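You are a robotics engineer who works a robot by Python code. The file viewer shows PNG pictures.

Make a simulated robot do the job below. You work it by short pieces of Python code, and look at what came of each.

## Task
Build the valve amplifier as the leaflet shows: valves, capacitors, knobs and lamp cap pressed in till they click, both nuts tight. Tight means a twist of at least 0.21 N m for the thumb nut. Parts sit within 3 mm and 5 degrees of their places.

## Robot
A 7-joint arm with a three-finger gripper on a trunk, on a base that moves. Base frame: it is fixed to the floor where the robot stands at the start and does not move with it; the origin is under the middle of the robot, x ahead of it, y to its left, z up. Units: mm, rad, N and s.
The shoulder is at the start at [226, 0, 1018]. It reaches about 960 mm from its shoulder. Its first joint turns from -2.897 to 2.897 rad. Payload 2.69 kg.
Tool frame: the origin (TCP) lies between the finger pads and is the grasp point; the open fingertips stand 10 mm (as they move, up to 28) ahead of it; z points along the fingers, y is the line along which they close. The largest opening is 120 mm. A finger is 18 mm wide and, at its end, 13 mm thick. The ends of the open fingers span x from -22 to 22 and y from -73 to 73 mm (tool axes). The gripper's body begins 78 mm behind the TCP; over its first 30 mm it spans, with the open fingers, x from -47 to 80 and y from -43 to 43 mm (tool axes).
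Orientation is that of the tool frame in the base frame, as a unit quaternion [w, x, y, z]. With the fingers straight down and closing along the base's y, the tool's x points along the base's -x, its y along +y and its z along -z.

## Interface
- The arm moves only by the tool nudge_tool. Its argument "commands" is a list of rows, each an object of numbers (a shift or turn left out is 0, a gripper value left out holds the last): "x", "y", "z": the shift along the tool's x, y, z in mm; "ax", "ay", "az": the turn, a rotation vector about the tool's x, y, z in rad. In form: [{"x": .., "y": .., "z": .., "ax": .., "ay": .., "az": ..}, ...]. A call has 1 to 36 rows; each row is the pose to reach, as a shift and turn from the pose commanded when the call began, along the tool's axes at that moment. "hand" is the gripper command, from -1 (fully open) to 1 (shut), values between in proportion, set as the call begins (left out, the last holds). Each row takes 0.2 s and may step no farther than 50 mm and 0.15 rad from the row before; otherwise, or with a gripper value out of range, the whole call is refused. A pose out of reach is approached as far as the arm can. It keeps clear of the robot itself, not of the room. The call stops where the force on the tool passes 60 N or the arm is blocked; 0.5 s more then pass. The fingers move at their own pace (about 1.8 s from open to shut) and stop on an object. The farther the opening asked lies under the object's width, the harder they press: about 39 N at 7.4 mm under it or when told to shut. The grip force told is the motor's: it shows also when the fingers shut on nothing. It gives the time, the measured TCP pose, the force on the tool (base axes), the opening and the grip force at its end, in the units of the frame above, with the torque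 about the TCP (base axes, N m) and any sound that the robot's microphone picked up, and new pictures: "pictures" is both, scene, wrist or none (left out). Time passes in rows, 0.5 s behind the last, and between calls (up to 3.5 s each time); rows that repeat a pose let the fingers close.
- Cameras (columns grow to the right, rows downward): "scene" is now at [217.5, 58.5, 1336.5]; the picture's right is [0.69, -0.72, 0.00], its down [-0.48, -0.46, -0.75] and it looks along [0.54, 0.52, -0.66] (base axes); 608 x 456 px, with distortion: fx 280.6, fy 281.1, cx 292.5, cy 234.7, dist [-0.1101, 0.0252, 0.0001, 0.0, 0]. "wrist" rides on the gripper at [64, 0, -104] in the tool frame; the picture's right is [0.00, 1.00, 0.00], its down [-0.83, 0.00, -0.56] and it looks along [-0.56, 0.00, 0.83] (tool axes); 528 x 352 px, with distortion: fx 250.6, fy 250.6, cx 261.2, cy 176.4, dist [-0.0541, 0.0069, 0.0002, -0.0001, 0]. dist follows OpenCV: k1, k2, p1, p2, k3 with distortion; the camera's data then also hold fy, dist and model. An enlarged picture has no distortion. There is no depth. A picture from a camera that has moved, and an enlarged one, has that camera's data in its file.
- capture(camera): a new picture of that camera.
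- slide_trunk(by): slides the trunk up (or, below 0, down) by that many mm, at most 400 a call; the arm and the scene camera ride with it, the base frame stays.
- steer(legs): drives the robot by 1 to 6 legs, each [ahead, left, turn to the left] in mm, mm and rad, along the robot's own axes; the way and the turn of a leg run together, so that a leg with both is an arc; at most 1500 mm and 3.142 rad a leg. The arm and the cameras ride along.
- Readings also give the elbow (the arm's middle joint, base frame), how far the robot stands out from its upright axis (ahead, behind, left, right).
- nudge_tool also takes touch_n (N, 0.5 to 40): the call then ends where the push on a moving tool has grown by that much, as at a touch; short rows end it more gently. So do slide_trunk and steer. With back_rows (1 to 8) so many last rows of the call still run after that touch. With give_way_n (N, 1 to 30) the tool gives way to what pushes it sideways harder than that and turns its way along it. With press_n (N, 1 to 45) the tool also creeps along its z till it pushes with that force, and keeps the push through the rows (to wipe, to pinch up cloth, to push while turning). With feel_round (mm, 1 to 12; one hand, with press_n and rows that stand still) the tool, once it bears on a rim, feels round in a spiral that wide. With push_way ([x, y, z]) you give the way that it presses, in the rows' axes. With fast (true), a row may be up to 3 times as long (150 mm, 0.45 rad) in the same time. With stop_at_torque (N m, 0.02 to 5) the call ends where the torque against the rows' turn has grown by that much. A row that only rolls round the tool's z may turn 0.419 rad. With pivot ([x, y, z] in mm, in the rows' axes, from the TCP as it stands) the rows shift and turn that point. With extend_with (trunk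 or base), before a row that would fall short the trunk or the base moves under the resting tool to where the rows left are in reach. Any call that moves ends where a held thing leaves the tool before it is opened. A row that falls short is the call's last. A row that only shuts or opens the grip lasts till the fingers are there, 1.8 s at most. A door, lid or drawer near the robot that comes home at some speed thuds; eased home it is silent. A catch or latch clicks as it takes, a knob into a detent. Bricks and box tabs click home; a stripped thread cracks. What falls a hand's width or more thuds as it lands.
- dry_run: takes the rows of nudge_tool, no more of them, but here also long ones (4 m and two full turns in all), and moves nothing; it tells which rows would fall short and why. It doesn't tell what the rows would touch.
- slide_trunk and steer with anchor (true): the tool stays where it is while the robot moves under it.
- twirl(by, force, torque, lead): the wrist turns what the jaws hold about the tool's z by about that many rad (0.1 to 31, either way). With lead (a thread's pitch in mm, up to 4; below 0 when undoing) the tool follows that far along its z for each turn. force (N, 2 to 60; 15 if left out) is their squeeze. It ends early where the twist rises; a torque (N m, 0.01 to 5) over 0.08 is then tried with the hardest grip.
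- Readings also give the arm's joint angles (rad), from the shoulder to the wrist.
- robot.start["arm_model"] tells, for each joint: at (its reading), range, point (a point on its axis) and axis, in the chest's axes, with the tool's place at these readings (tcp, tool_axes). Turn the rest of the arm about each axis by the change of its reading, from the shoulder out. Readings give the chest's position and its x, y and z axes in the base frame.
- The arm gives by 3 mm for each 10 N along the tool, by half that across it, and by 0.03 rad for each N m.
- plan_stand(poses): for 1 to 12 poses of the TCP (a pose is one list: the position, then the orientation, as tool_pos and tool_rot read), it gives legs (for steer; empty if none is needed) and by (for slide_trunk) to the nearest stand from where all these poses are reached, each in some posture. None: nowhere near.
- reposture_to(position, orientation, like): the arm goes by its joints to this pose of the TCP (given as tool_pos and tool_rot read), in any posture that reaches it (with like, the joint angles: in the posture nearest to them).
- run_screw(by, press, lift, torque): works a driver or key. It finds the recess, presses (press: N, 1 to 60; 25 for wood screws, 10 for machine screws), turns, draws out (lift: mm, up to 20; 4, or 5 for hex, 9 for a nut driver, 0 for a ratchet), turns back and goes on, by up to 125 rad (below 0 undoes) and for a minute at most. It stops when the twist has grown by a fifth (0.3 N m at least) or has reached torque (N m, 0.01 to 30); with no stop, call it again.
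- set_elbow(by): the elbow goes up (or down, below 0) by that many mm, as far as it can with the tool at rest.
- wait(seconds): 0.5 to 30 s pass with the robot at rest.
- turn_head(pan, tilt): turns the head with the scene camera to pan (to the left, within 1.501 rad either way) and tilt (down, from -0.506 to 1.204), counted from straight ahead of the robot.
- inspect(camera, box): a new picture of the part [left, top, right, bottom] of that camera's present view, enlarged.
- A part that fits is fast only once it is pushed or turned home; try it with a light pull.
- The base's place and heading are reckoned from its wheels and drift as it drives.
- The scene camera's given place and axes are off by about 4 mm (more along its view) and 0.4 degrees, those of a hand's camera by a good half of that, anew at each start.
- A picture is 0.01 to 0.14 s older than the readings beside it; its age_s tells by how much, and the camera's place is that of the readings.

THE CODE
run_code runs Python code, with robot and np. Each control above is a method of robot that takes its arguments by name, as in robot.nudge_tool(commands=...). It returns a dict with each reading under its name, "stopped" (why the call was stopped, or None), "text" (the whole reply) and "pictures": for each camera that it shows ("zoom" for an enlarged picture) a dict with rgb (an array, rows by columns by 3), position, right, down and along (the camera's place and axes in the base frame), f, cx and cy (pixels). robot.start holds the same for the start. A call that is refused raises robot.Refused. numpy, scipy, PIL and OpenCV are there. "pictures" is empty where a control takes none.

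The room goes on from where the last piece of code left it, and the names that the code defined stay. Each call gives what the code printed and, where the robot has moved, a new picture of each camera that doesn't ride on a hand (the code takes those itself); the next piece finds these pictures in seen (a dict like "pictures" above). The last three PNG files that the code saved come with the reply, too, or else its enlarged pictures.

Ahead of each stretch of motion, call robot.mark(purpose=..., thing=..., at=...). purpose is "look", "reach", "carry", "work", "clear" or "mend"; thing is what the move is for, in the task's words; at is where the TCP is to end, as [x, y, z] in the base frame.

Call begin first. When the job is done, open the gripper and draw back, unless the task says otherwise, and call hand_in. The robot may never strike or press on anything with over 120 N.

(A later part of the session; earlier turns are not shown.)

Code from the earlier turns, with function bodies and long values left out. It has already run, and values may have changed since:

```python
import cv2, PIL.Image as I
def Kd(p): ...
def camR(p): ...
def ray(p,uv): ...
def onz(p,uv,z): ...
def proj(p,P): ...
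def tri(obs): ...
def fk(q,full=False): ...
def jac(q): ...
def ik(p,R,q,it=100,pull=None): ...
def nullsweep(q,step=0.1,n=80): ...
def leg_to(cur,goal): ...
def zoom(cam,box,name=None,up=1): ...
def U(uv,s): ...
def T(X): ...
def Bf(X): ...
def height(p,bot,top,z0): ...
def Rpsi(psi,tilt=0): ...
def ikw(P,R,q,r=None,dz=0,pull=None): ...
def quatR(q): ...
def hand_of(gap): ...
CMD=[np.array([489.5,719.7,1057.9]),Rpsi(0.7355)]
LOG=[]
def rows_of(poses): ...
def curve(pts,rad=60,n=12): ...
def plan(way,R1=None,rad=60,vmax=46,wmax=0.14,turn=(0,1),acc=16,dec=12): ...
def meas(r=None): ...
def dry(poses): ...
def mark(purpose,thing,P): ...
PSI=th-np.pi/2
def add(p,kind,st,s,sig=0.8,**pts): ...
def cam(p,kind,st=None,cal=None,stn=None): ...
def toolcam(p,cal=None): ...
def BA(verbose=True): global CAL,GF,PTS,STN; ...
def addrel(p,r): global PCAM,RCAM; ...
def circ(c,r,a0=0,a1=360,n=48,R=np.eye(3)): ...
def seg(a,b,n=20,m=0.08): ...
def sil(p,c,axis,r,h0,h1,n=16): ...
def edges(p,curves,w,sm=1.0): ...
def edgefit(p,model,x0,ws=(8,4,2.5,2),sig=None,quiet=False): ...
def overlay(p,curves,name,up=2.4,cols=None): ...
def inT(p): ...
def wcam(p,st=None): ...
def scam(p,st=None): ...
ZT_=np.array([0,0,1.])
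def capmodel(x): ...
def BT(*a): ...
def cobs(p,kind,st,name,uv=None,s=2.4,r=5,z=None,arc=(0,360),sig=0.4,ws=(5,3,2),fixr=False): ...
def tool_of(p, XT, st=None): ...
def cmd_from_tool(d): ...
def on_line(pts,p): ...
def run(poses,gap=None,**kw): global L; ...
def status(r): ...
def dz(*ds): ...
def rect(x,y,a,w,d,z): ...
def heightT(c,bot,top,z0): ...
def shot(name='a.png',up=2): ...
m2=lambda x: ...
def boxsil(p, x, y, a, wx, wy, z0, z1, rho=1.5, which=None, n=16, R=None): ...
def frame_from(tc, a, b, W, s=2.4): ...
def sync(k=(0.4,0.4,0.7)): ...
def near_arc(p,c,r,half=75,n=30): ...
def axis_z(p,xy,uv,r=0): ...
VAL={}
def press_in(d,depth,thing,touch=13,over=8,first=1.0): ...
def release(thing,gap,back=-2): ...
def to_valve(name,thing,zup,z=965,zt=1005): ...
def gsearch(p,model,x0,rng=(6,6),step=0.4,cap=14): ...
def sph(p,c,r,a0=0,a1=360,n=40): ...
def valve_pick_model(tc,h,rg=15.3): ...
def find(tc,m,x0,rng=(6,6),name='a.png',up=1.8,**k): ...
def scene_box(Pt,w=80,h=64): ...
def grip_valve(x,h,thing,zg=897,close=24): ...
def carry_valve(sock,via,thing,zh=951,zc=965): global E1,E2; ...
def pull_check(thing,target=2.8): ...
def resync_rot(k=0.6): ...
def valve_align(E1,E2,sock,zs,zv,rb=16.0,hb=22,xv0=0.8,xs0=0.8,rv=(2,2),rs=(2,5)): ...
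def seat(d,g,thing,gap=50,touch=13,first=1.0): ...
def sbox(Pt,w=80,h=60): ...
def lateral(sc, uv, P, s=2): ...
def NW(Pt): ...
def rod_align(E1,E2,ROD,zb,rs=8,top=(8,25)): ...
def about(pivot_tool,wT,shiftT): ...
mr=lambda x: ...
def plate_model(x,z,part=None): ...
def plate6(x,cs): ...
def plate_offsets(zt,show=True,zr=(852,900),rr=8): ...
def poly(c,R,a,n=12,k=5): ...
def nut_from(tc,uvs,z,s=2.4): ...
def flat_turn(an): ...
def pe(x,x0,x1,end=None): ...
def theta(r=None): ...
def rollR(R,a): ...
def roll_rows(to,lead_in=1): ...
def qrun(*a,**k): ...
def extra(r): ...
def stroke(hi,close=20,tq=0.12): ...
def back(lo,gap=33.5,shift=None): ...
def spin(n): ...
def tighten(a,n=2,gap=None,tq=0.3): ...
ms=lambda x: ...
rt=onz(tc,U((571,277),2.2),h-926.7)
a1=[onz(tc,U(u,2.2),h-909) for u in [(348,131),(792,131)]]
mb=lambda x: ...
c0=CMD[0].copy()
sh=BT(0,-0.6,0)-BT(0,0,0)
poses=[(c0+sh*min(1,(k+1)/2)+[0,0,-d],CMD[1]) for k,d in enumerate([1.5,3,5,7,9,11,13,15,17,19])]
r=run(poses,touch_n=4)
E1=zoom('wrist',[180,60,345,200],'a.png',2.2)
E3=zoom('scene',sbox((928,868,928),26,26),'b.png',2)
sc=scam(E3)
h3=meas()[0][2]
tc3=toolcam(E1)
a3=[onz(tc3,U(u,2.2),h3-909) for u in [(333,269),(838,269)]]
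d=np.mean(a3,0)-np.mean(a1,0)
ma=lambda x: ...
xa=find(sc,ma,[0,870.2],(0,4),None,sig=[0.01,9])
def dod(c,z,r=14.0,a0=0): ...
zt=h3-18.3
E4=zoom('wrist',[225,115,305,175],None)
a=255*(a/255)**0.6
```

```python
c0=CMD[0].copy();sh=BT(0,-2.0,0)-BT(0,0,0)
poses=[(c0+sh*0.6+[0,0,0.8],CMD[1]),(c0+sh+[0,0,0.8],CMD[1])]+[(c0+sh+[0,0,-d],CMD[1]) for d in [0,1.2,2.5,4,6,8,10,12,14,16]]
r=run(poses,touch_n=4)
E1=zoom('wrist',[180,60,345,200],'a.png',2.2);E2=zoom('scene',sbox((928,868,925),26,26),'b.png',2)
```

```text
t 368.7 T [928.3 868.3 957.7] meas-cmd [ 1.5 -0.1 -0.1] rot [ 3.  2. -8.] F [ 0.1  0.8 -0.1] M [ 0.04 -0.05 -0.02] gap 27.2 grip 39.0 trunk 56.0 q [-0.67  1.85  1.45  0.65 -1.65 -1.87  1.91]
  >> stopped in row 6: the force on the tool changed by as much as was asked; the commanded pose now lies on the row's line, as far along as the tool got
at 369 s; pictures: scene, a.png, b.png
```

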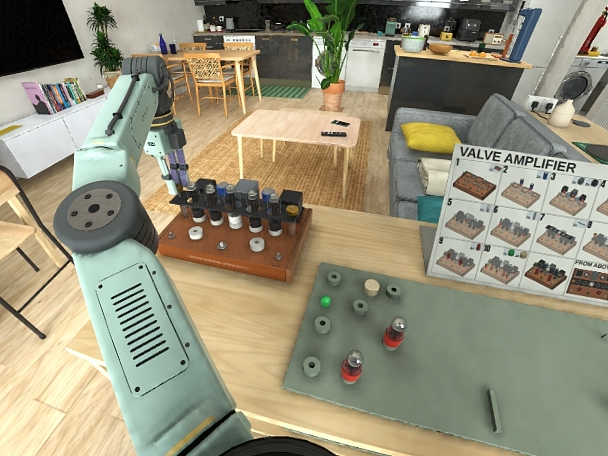

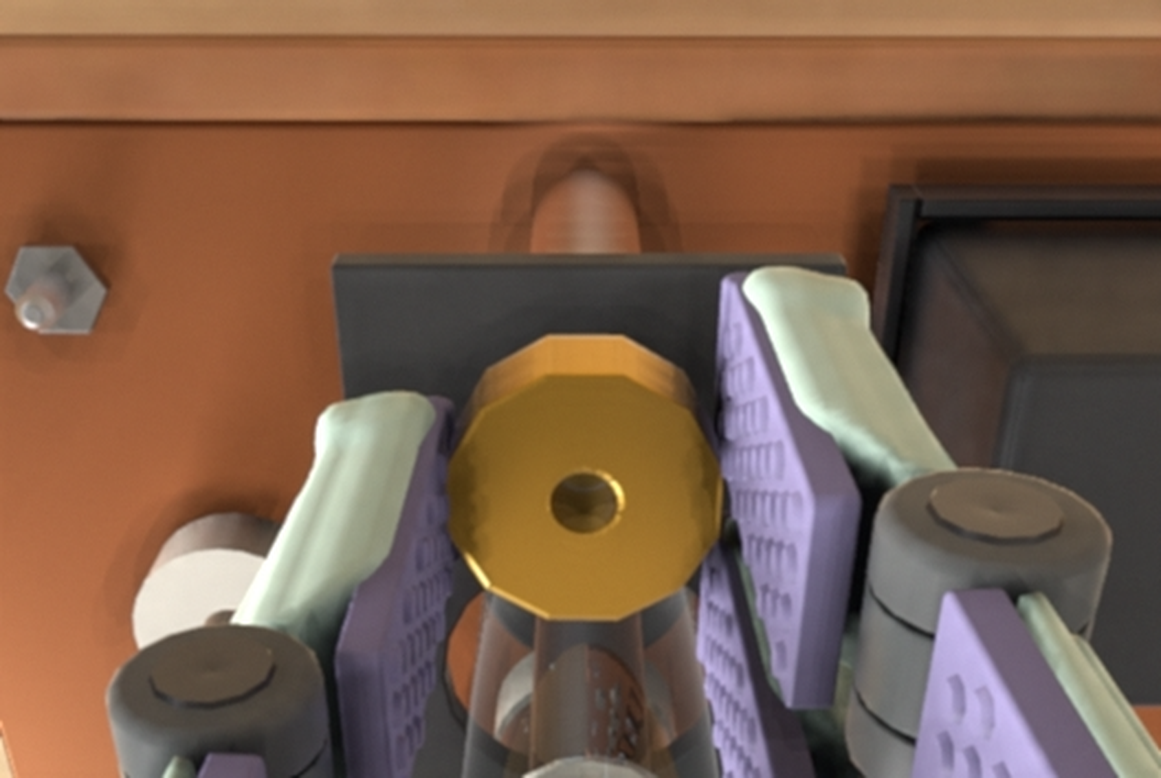

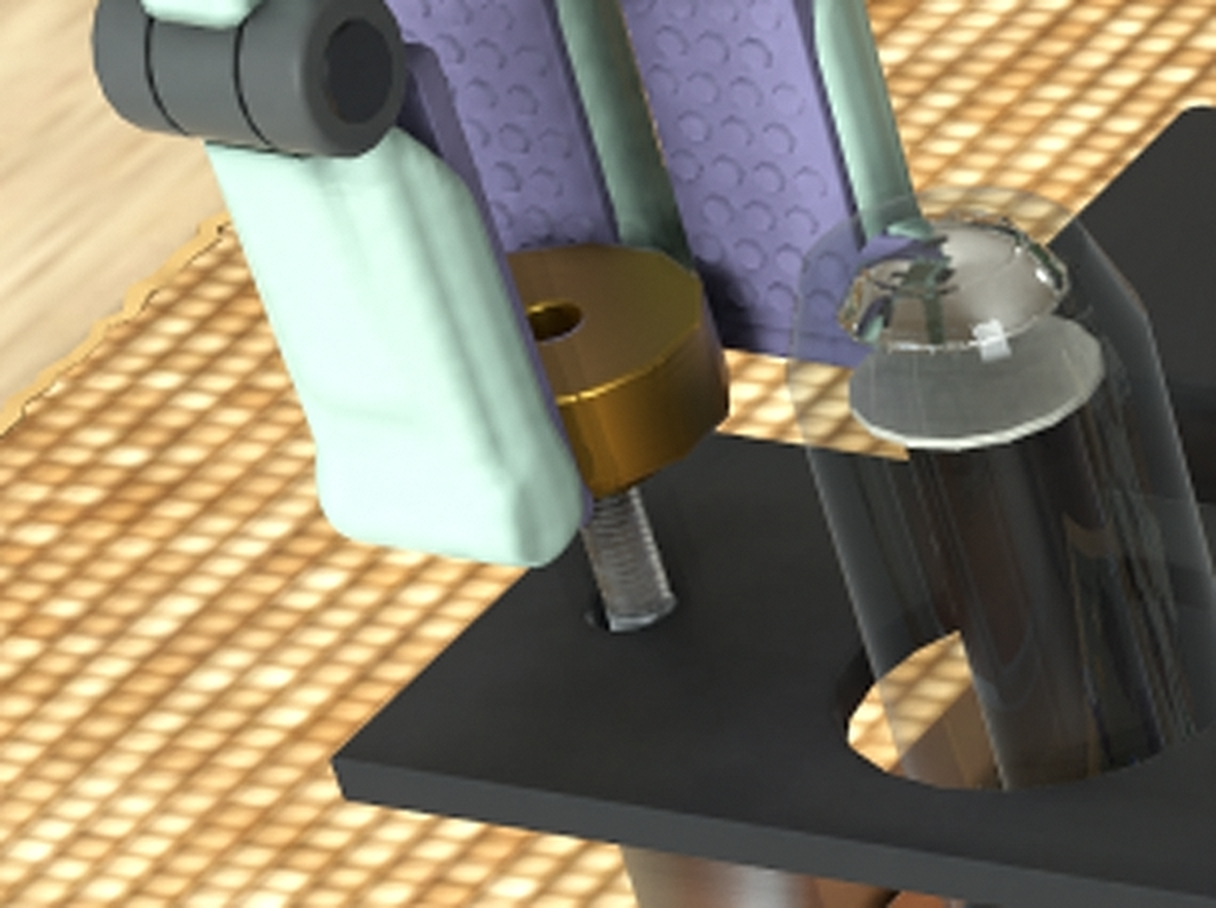

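```python
CMD[0]=np.r_[(c0+sh)[:2],meas()[0][2]]
E4=zoom('wrist',[225,115,305,175],None)
a=np.asarray(E4['rgb']).astype(float)[150:260,195:315];a=255*np.clip(a/200,0,1)**0.7
I.fromarray(a.astype('uint8')).resize((a.shape[1]*7,a.shape[0]*7),I.BICUBIC).save('a.png')
sc=scam(E2);h3=meas()[0][2];tc3=toolcam(E1)
a3=[onz(tc3,U(u,2.2),h3-909) for u in [(333,256),(845,256)]];d=np.mean(a3,0)-np.mean(a1,0);print(np.array(a3).round(2),'rod now',rt[:2]+d[:2])
xa=find(sc,ma,[0,870.2],(0,4),None,sig=[0.01,9])
mn=lambda x:(lambda D,E:[D[k] for k in(7,8,9,10,11)]+[E[k] for k in (7,8,9)])(dod((928.2,x[0]),x[1],x[2]),dod((928.2,x[0]),x[1]-10,x[2]))
xn=edgefit(sc,mn,[xa[1]+0.5,h3-17.3,13.9],ws=(4,3,2),sig=[9,9,0.3]);print(xa,xn)
overlay(sc,ma(xa)+mn(xn)+[circ((928.2,xn[0],xn[1]),3.3)],'b.png',2)
```

```text
[[ 16.36 -28.21  48.7 ]
 [ 16.75  29.6   48.7 ]] rod now [3.16 1.  ]
   fit [  0.   870.54] inl 28/32 med 0.41
   fit [870.95 939.39  13.96] inl 51/64 med 0.40
[  0.   870.54] [870.95 939.39  13.96]
at 369 s; pictures: a.png, b.png
```

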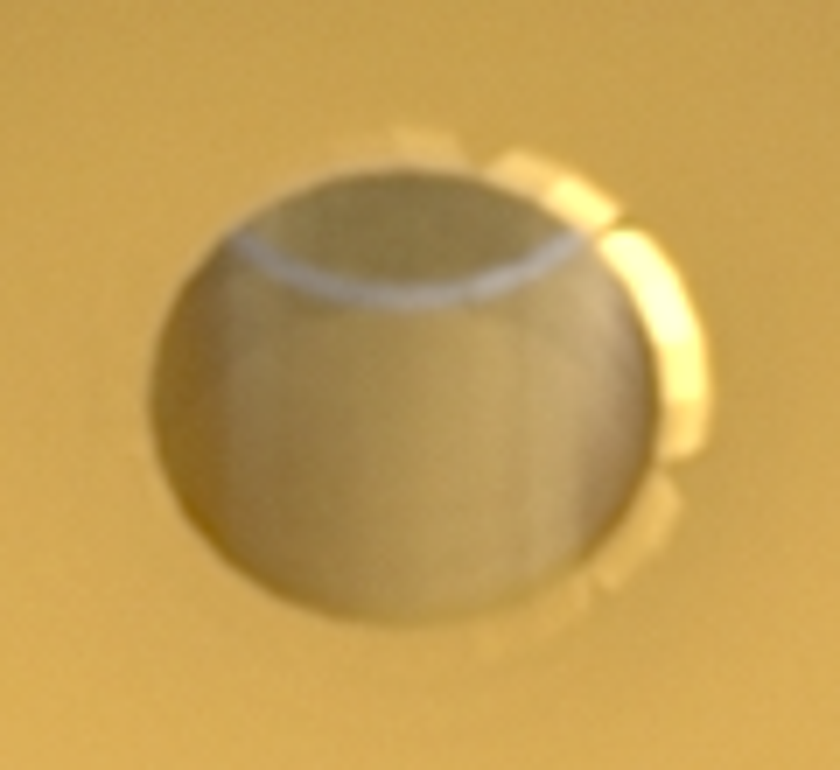

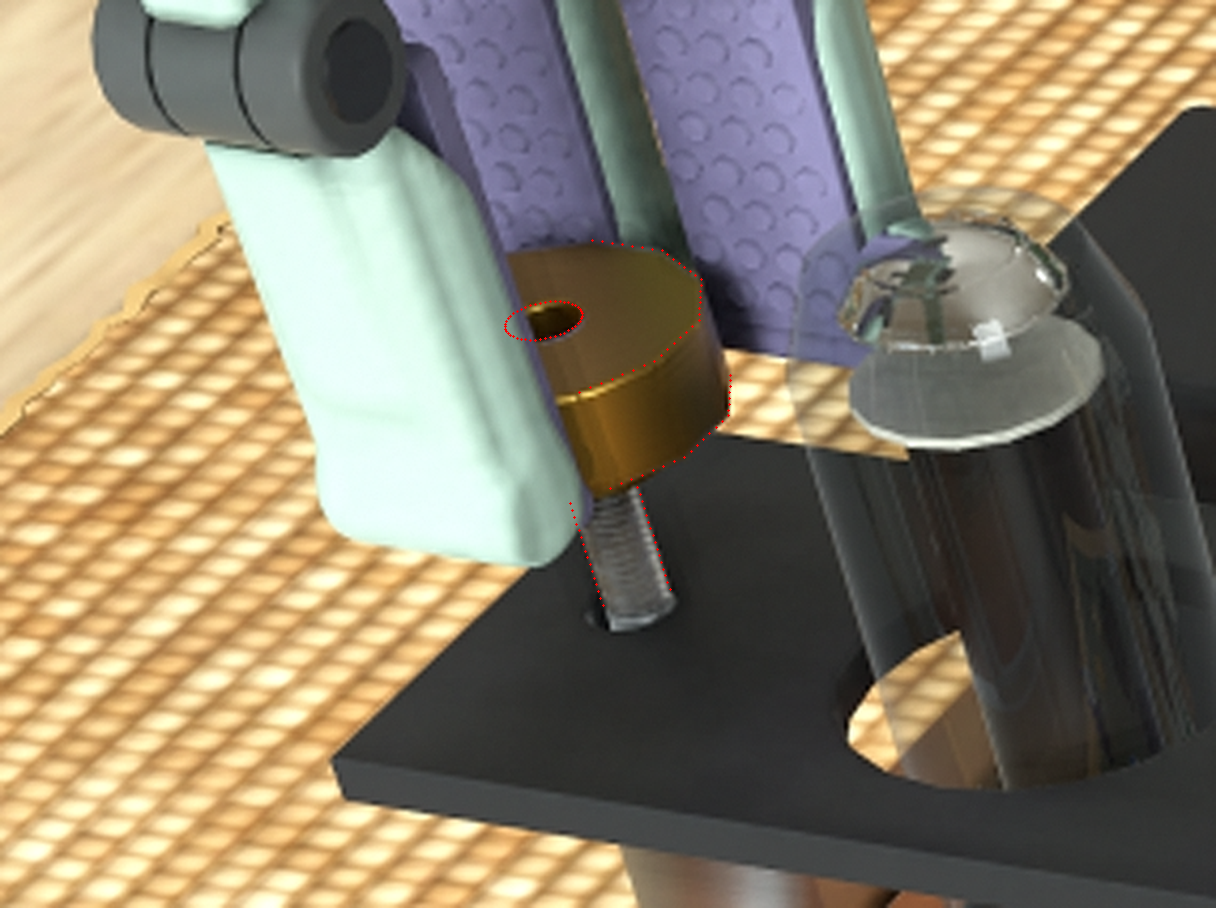

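```python
mark('work','thumb nut',BT(928.2,868.6,945))
r=run(dz(0,0,0),press_n=5,feel_round=3);print(r['stopped'],extra(r))
E1=zoom('wrist',[180,60,345,200],'a.png',2.2);E2=zoom('scene',sbox((928,868,925),26,26),'b.png',2)
```

```text
t 372.0 T [928.7 868.  945.2] meas-cmd [0. 0. 0.] rot [ 4.  5. -5.] F [0.9 0.9 1.5] M [-0.01  0.    0.  ] gap 27.2 grip 38.4 trunk 56.0 q [-0.68  1.83  1.44  0.69 -1.64 -1.86  1.9 ]
  >> the tool went since the first touch: [0.7, 0.6, -12.3]
  >> stopped in row 3: it sank and bears again, or is held from two sides; the commanded pose is now the measured one
stopped in row 3: it sank and bears again, or is held from two sides; the commanded pose is now the measured one ['the tool went since the first touch: [0.7, 0.6, -12.3]', 'stopped in row 3: it sank and bears again, or is held from two sides; the commanded pose is now the measured one']
at 372 s; pictures: scene, a.png, b.png
```

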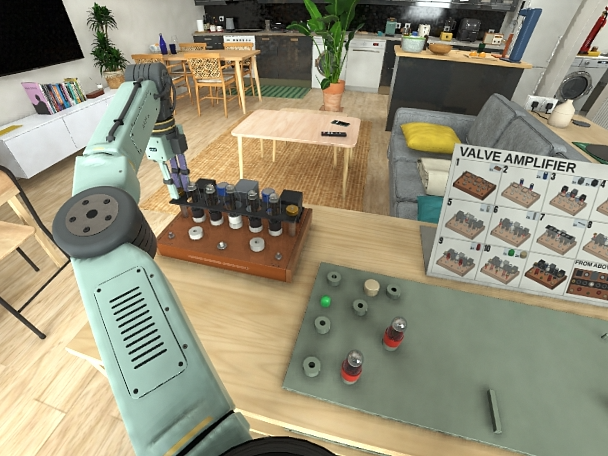

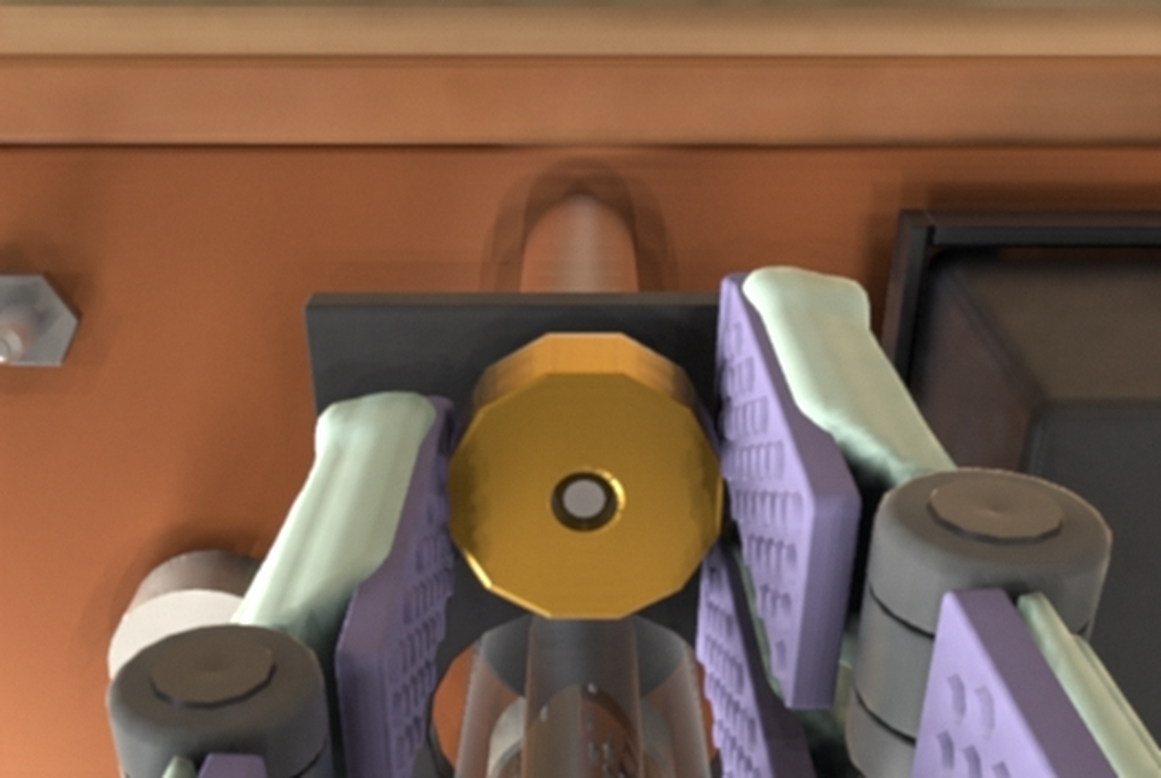

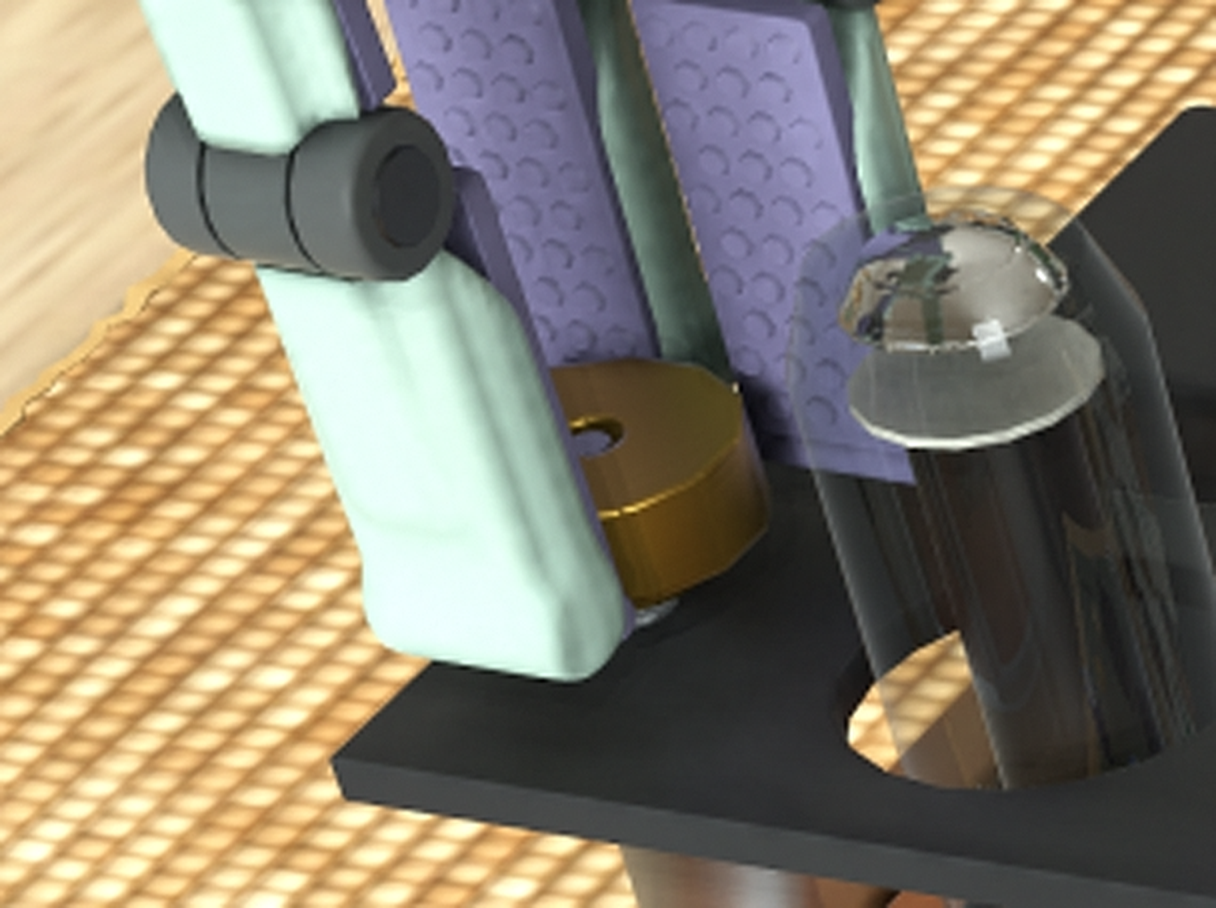

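```python
resync_rot(1.0);TH=[theta()];LO,HI=np.radians(-50),np.radians(20)
mark('work','thumb nut',BT(928.5,869,940))
shift=CMD[1]@np.array([1.0,0.1,0])+[0,0,-5]
r=stroke(HI,close=20)
r=back(LO,shift=shift);print(T(meas()[0]),np.degrees(theta()),r['wrist_force'],r['finger_gap'])
E1=zoom('wrist',[130,40,400,240],'a.png',2);E2=zoom('scene',sbox((928,868,935),60,50),'b.png',2)
```

```text
t 372.9 th 20.0 z 945.5 F [-4.1 -1.2 -2.8] Mz 0.04 gap 27.2 grip 38.6 []
[930.34 867.73 939.2 ] -50.06949406369362 [0.0, 0.7, -0.5] 33.2
at 375 s; pictures: scene, a.png, b.png
```

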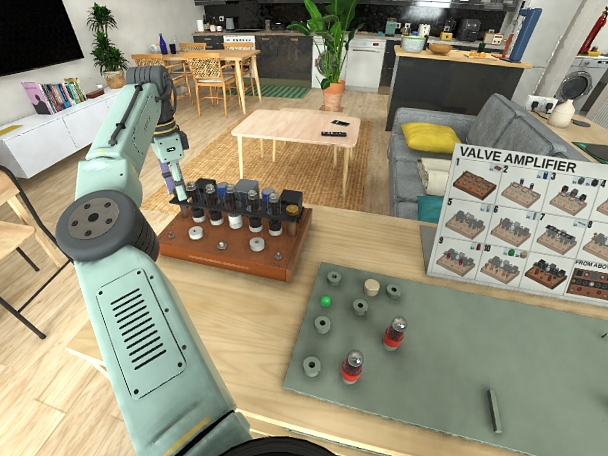

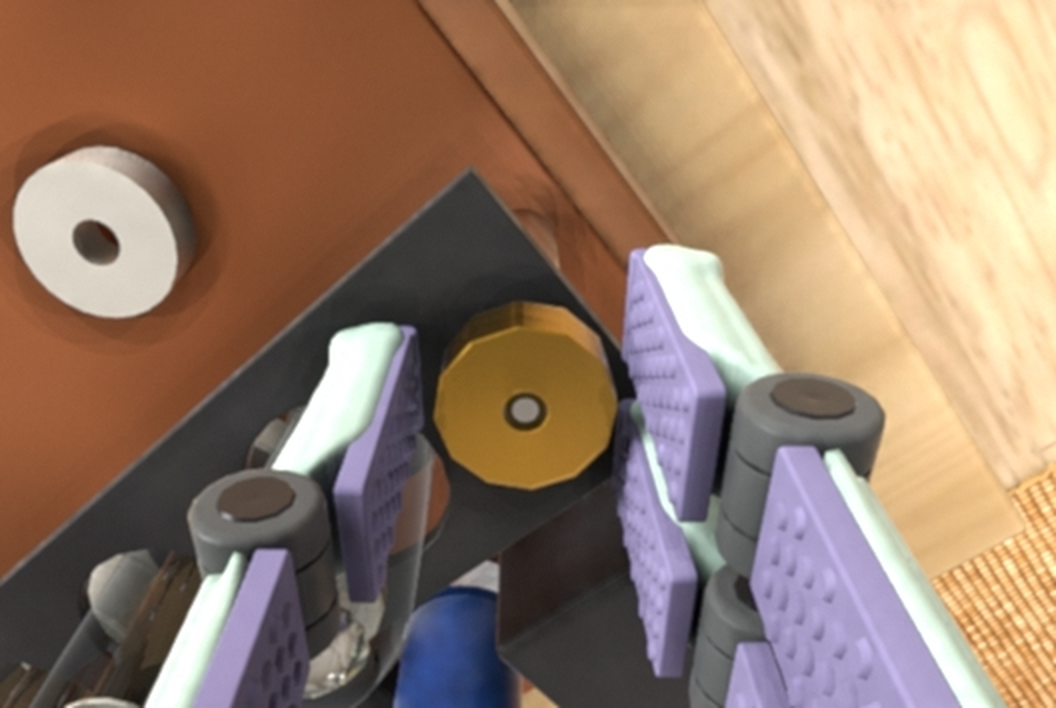

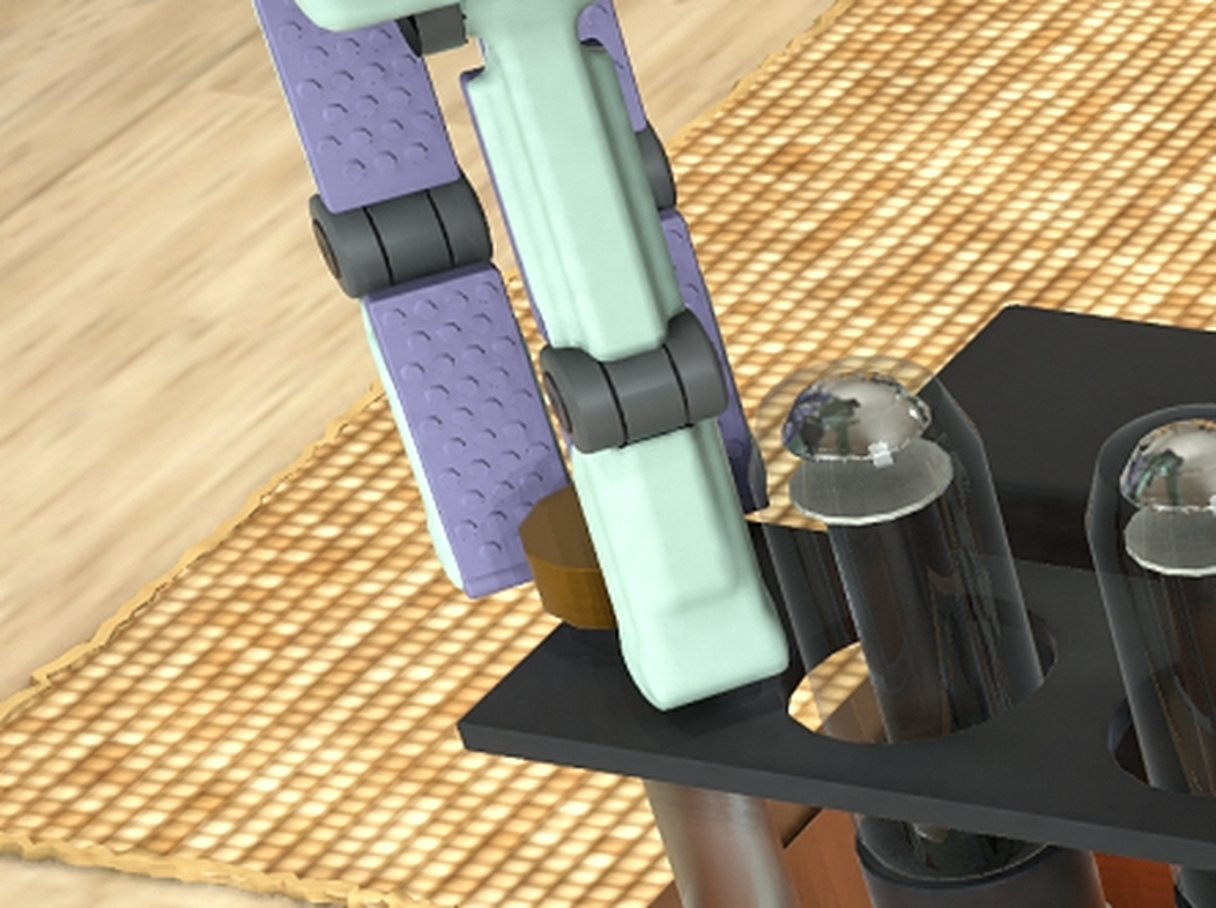

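```python
tc=toolcam(E1);h=meas()[0][2];print(onz(tc,U((524,411),2),h-926.7))
r=stroke(HI)
if not r['stopped'] and not extra(r): r=spin(2)
E1=zoom('wrist',[130,40,400,240],'a.png',2);tc=toolcam(E1)
```

```text
[ 1.12  0.77 12.5 ]
t 376.8 th 20.2 z 939.8 F [-7.1 -2.1 -0.2] Mz 0.03 gap 27.2 grip 29.7 []
t 380.6 th 20.4 z 939.5 F [-0.8  3.2  0.5] Mz 0.03 gap 26.8 grip 30.1 []
t 383.8 th 20.0 z 938.8 F [-0.3 -0.5 -0.1] Mz 0.05 gap 26.9 grip 29.1 []
at 384 s; pictures: scene, a.png
```

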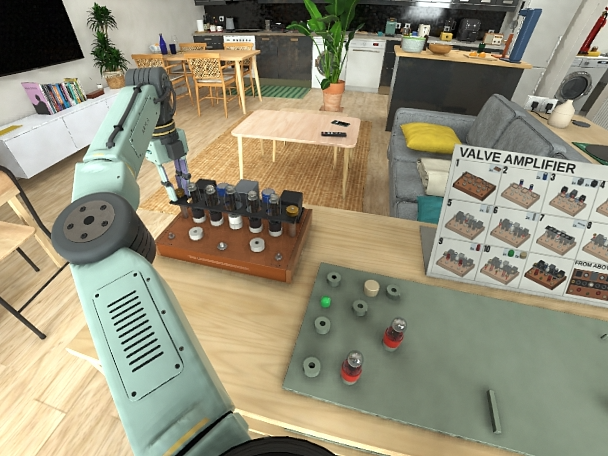

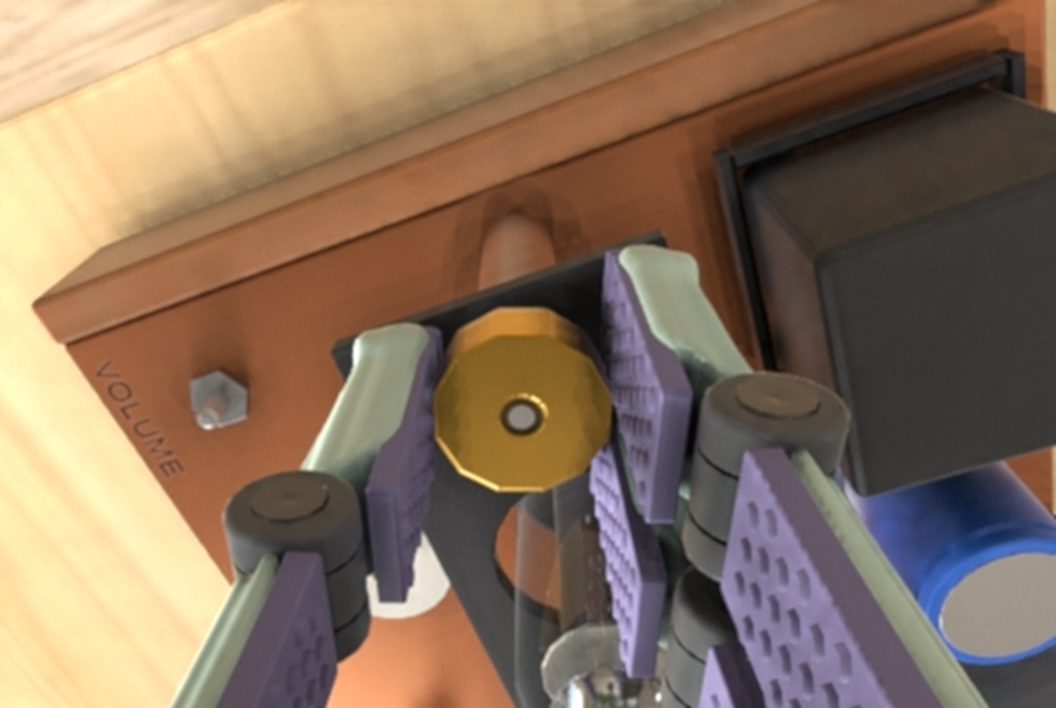

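```python
r=spin(10)
E2=zoom('scene',sbox((928,868,925),26,26),'b.png',1.5)
```

```text
t 386.9 th 20.0 z 938.8 F [-4.9 -2.2  0.3] Mz 0.02 gap 27.3 grip 30.2 []
t 390.7 th 20.0 z 938.2 F [-5.  -2.7 -0.2] Mz 0.04 gap 26.5 grip 30.2 []
t 394.2 th 20.0 z 938.5 F [-3.7 -2.5 -0.6] Mz 0.04 gap 27.0 grip 29.1 []
t 398.1 th 20.0 z 938.3 F [-3.8 -3.2 -0.7] Mz 0.0 gap 27.1 grip 30.0 []
t 401.6 th 20.2 z 939.7 F [-3.1  2.3  0.9] Mz 0.03 gap 26.9 grip 29.4 []
t 405.0 th 20.5 z 938.4 F [-2.8 -1.1  0.5] Mz 0.03 gap 26.7 grip 30.2 []
t 408.1 th 20.4 z 938.8 F [-0.9  1.9  0.5] Mz 0.02 gap 26.6 grip 30.3 []
t 411.3 th 20.2 z 939.2 F [ 0.2  0.  -0.3] Mz 0.05 gap 26.6 grip 29.5 []
t 414.9 th 20.2 z 937.6 F [-3.3  0.7 -0.4] Mz 0.02 gap 27.0 grip 29.3 []
t 418.4 th 20.3 z 939.2 F [-1.2  2.3  0.3] Mz 0.03 gap 26.6 grip 29.5 []
at 418 s; pictures: scene, b.png
```

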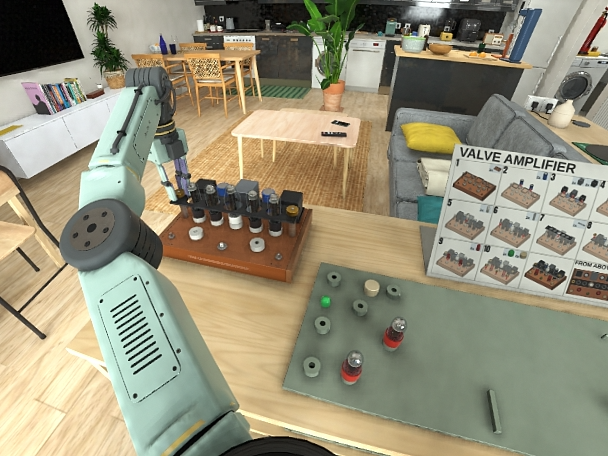

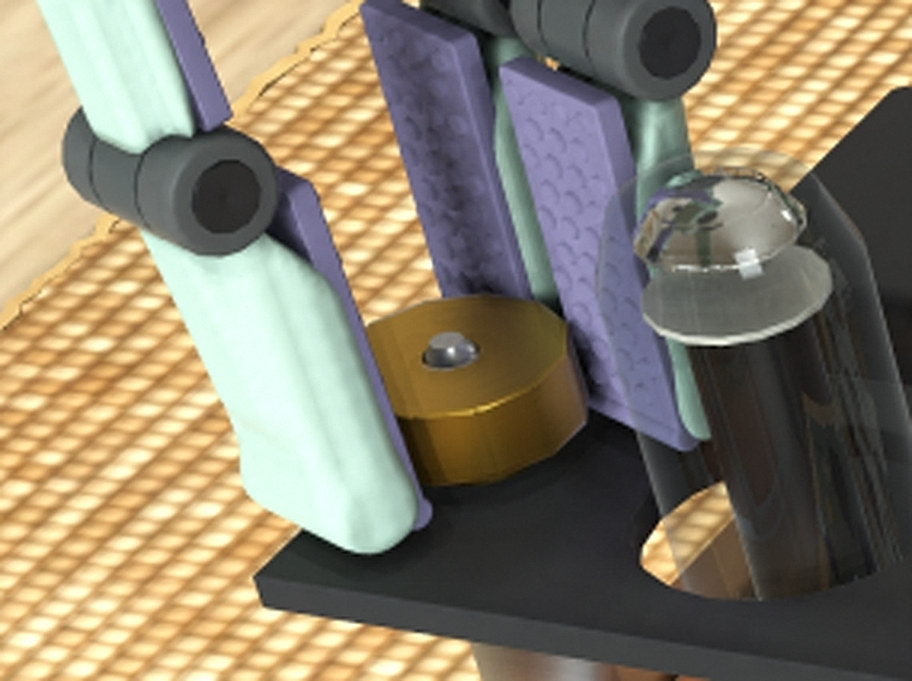

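```python
r=spin(12)
E2=zoom('scene',sbox((928,868,925),26,26),'b.png',1.5)
```

```text
t 421.6 th 20.4 z 937.8 F [-1.4 -0.1  0.3] Mz 0.05 gap 27.1 grip 30.0 []
t 424.9 th 20.0 z 940.1 F [-0.1  1.1  0.1] Mz 0.06 gap 27.0 grip 28.3 []
t 428.0 th 20.2 z 937.7 F [-2.2  1.1  0.2] Mz 0.02 gap 26.8 grip 28.6 []
t 431.1 th 20.0 z 939.7 F [-2.8 -2.7  0. ] Mz 0.04 gap 27.1 grip 29.6 []
t 434.8 th 20.2 z 939.3 F [ 0.2 -0.5  0.2] Mz 0.0 gap 27.2 grip 29.8 []
t 438.2 th 20.0 z 939.9 F [-3.8 -3.5  0.2] Mz 0.03 gap 27.5 grip 33.3 []
t 441.8 th 20.4 z 938.1 F [-1.5  0.5  0.6] Mz 0.01 gap 27.4 grip 29.6 []
t 444.9 th -19.0 z 939.1 F [ 0.3  1.4 -0.8] Mz -0.08 gap 26.9 grip 29.2 ['stopped in row 4: the torque grew by the amount asked; the commanded pose is now the measured one']
at 445 s; pictures: scene, b.png
```

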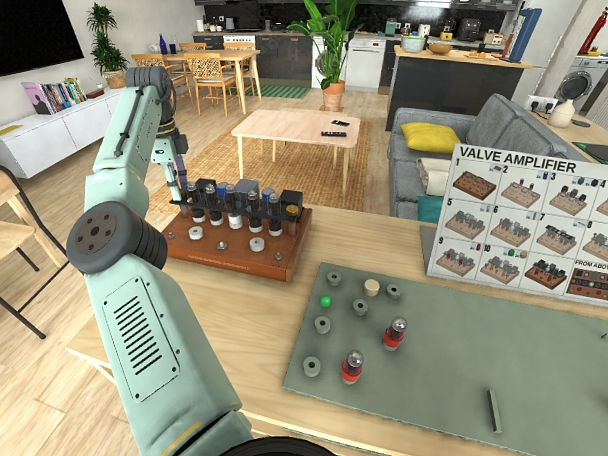

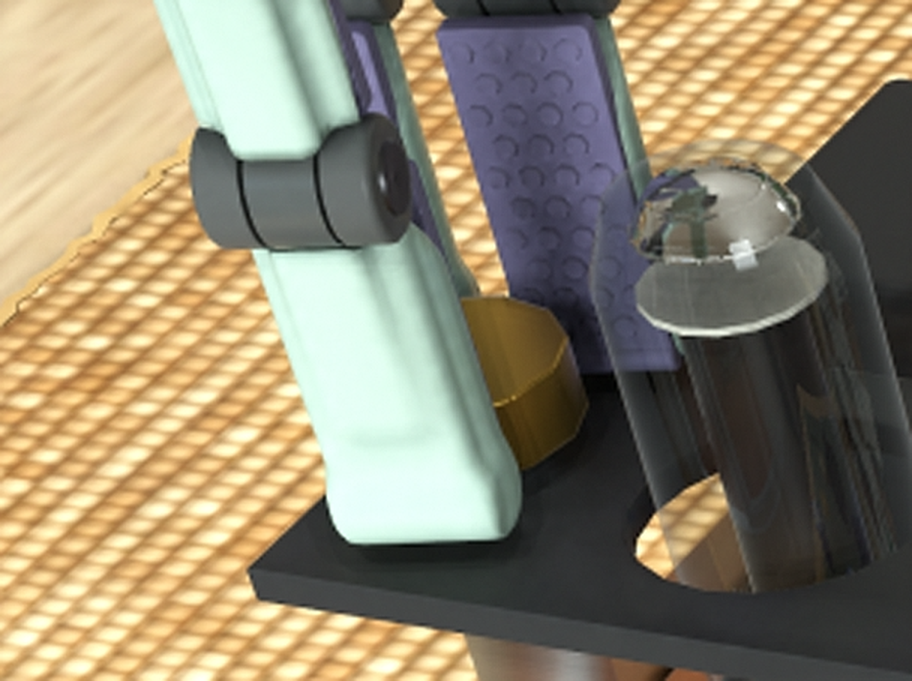

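```python
CMD[0]=meas()[0]
r=tighten(0.42,6,gap=12,tq=0.26)
print([(l['time_s'],l['moment']) for l in LOG[-3:]])
```

```text
t 446.3 th -11.71 q7 1.691 F [1.1 0.2 1.5] Mz -0.24 gap 26.9 grip 38.0 ['stopped in row 4: the torque grew by the amount asked; the commanded pose is now the measured one']
[(443.3, [-0.04, -0.01, 0.0]), (444.9, [-0.02, 0.14, -0.08]), (446.3, [0.01, 0.01, -0.24])]
at 446 s; pictures: scene
```

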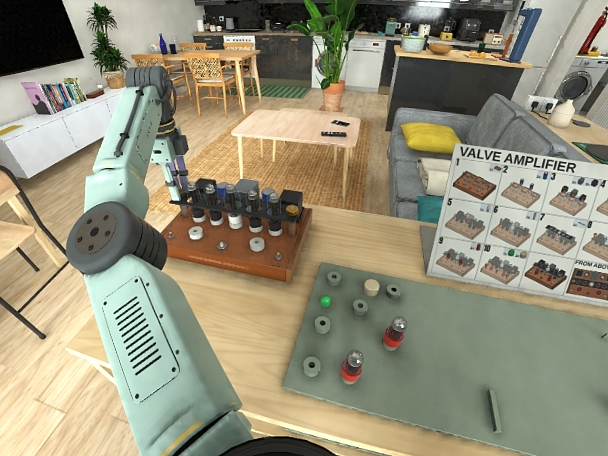

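```python
for l in LOG:
    if abs(l['moment'][2])>0.075 and l['time_s']>250: print(l['time_s'],l['moment'],round(np.degrees(theta(l)),1),l['joint angles'][6],l['grasp_force'],l['stopped'])
```

```text
349.7 [-0.05, -0.04, 0.13] 1.6 1.077 38.8 None
350.4 [0.02, -0.03, 0.13] 2.9 1.098 38.6 None
351.2 [-0.02, 0.04, 0.14] 5.7 1.147 38.0 None
352.3 [-0.03, 0.06, 0.23] 17.0 1.339 37.8 None
353.5 [-0.09, -0.08, -0.14] 23.1 1.442 37.9 stopped in row 3: the torque grew by the amount asked; the commanded pose is now the measured one
354.2 [-0.02, 0.02, 0.34] 23.9 1.456 38.0 None
444.9 [-0.02, 0.14, -0.08] -19.0 1.566 29.2 stopped in row 4: the torque grew by the amount asked; the commanded pose is now the measured one
446.3 [0.01, 0.01, -0.24] -11.7 1.691 38.0 stopped in row 4: the torque grew by the amount asked; the commanded pose is now the measured one
at 446 s; pictures: none, as the robot has not moved
```

```python
CMD[0]=meas()[0]
r=tighten(0.08,2,tq=0.8)
```

```text
t 446.9 th -8.52 q7 1.747 F [-0.4  1.4  0.4] Mz 0.33 gap 26.9 grip 38.2 []
at 447 s; pictures: scene
```

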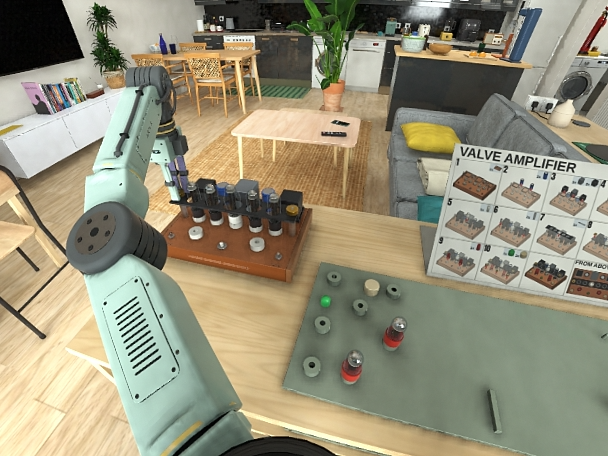

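```python
zoom('scene',[432,236,532,296],'a.png',2);zoom('scene',[515,245,608,310],'b.png',2);zoom('scene',[300,262,420,390],'c.png',2);
```

```text
at 447 s; pictures: a.png, b.png, c.png
```

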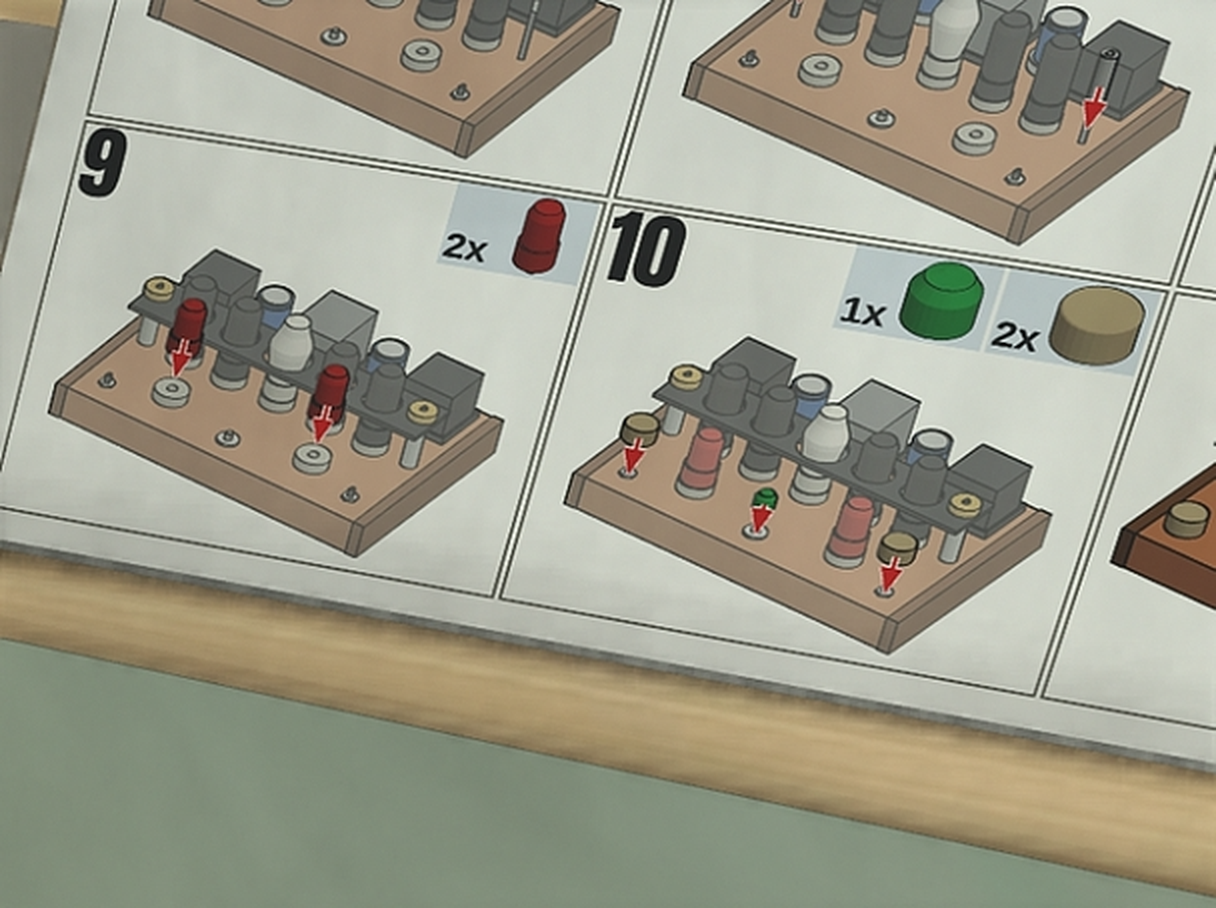

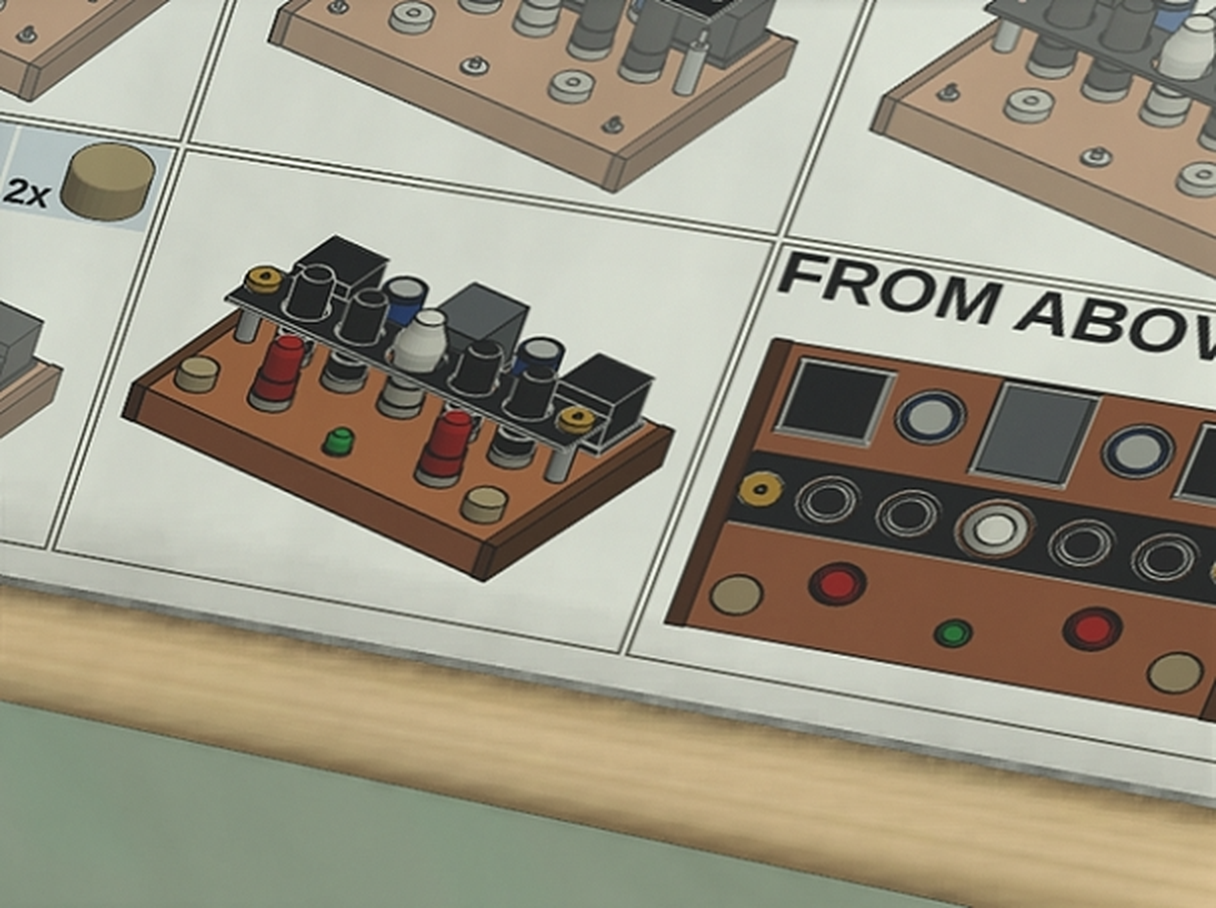

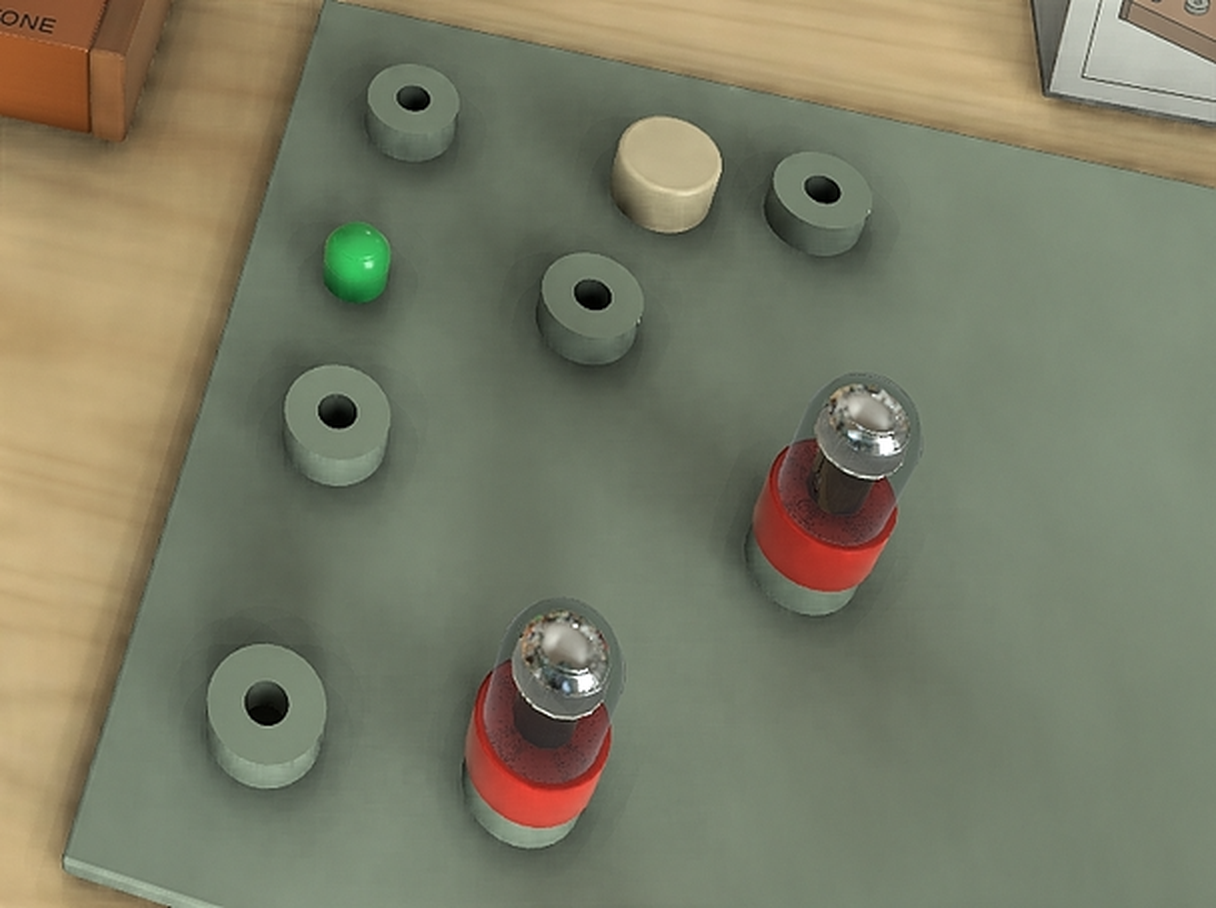

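```python
Z=zoom('scene',[300,262,420,390]);sc=scam(Z)
for n in ['red1','red2']:
    m=lambda x:[near_arc(sc,np.array([x[0],x[1],847.]),16,95),near_arc(sc,np.array([x[0],x[1],825.3]),16,70)]
    x=find(sc,m,list(VAL[n]),(4,4),None);print(n,x,VAL[n]);VAL[n]=np.array(x)
mk=lambda x:[circ((x[0],x[1],x[2]),x[3]-0.7),near_arc(sc,np.array([x[0],x[1],811.3]),x[3],75)]
xk=edgefit(sc,mk,[837,377,829,15],ws=(8,5,3,2),sig=[9,9,9,3]);print('knob',xk)
ml=lambda x:[near_arc(sc,np.array([x[0],x[1],811.3]),x[2],80),sph(sc,(x[0],x[1],x[3]),x[2],-80,80)]
xl=edgefit(sc,ml,[781,466,9,823],ws=(8,5,3,2),sig=[9,9,3,9]);print('lamp',xl)
mv=lambda c:[circ((c[0],c[1],847.),16),sph(sc,(c[0],c[1],879.5),13.5)]
overlay(sc,mk(xk)+ml(xl)+mv(VAL['red1'])+mv(VAL['red2']),'a.png',2)
R90=rollR(Rpsi(PSI+0.004),-np.pi/2);print(T(R90[:,0]),T(R90[:,1]))
resync_rot(0.0)
c=T(CMD[0])
for n in ['red1','red2']:
    dry([(BT(c[0],c[1],1000),CMD[1]),(BT(*VAL[n],945),R90),(BT(*VAL[n],878),R90),(BT(866,802,950),R90),(BT(866,802,912),R90)])
```

```text
fit [639.13 397.56] inl 56/60 med 0.15
red1 [639.13 397.56] [639.38 397.15]
   fit [716.82 330.19] inl 54/60 med 0.17
red2 [716.82 330.19] [716.88 329.86]
   fit [833.76 373.92 828.73  16.49] inl 74/78 med 0.22
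knob [833.76 373.92 828.73  16.49]
   fit [783.44 464.01  10.1  811.37] inl 69/70 med 0.20
lamp [783.44 464.01  10.1  811.37]
[-1. -0.  0.] [-0.  1.  0.]
every row is in reach
every row is in reach
at 447 s; pictures: scene, a.png
```

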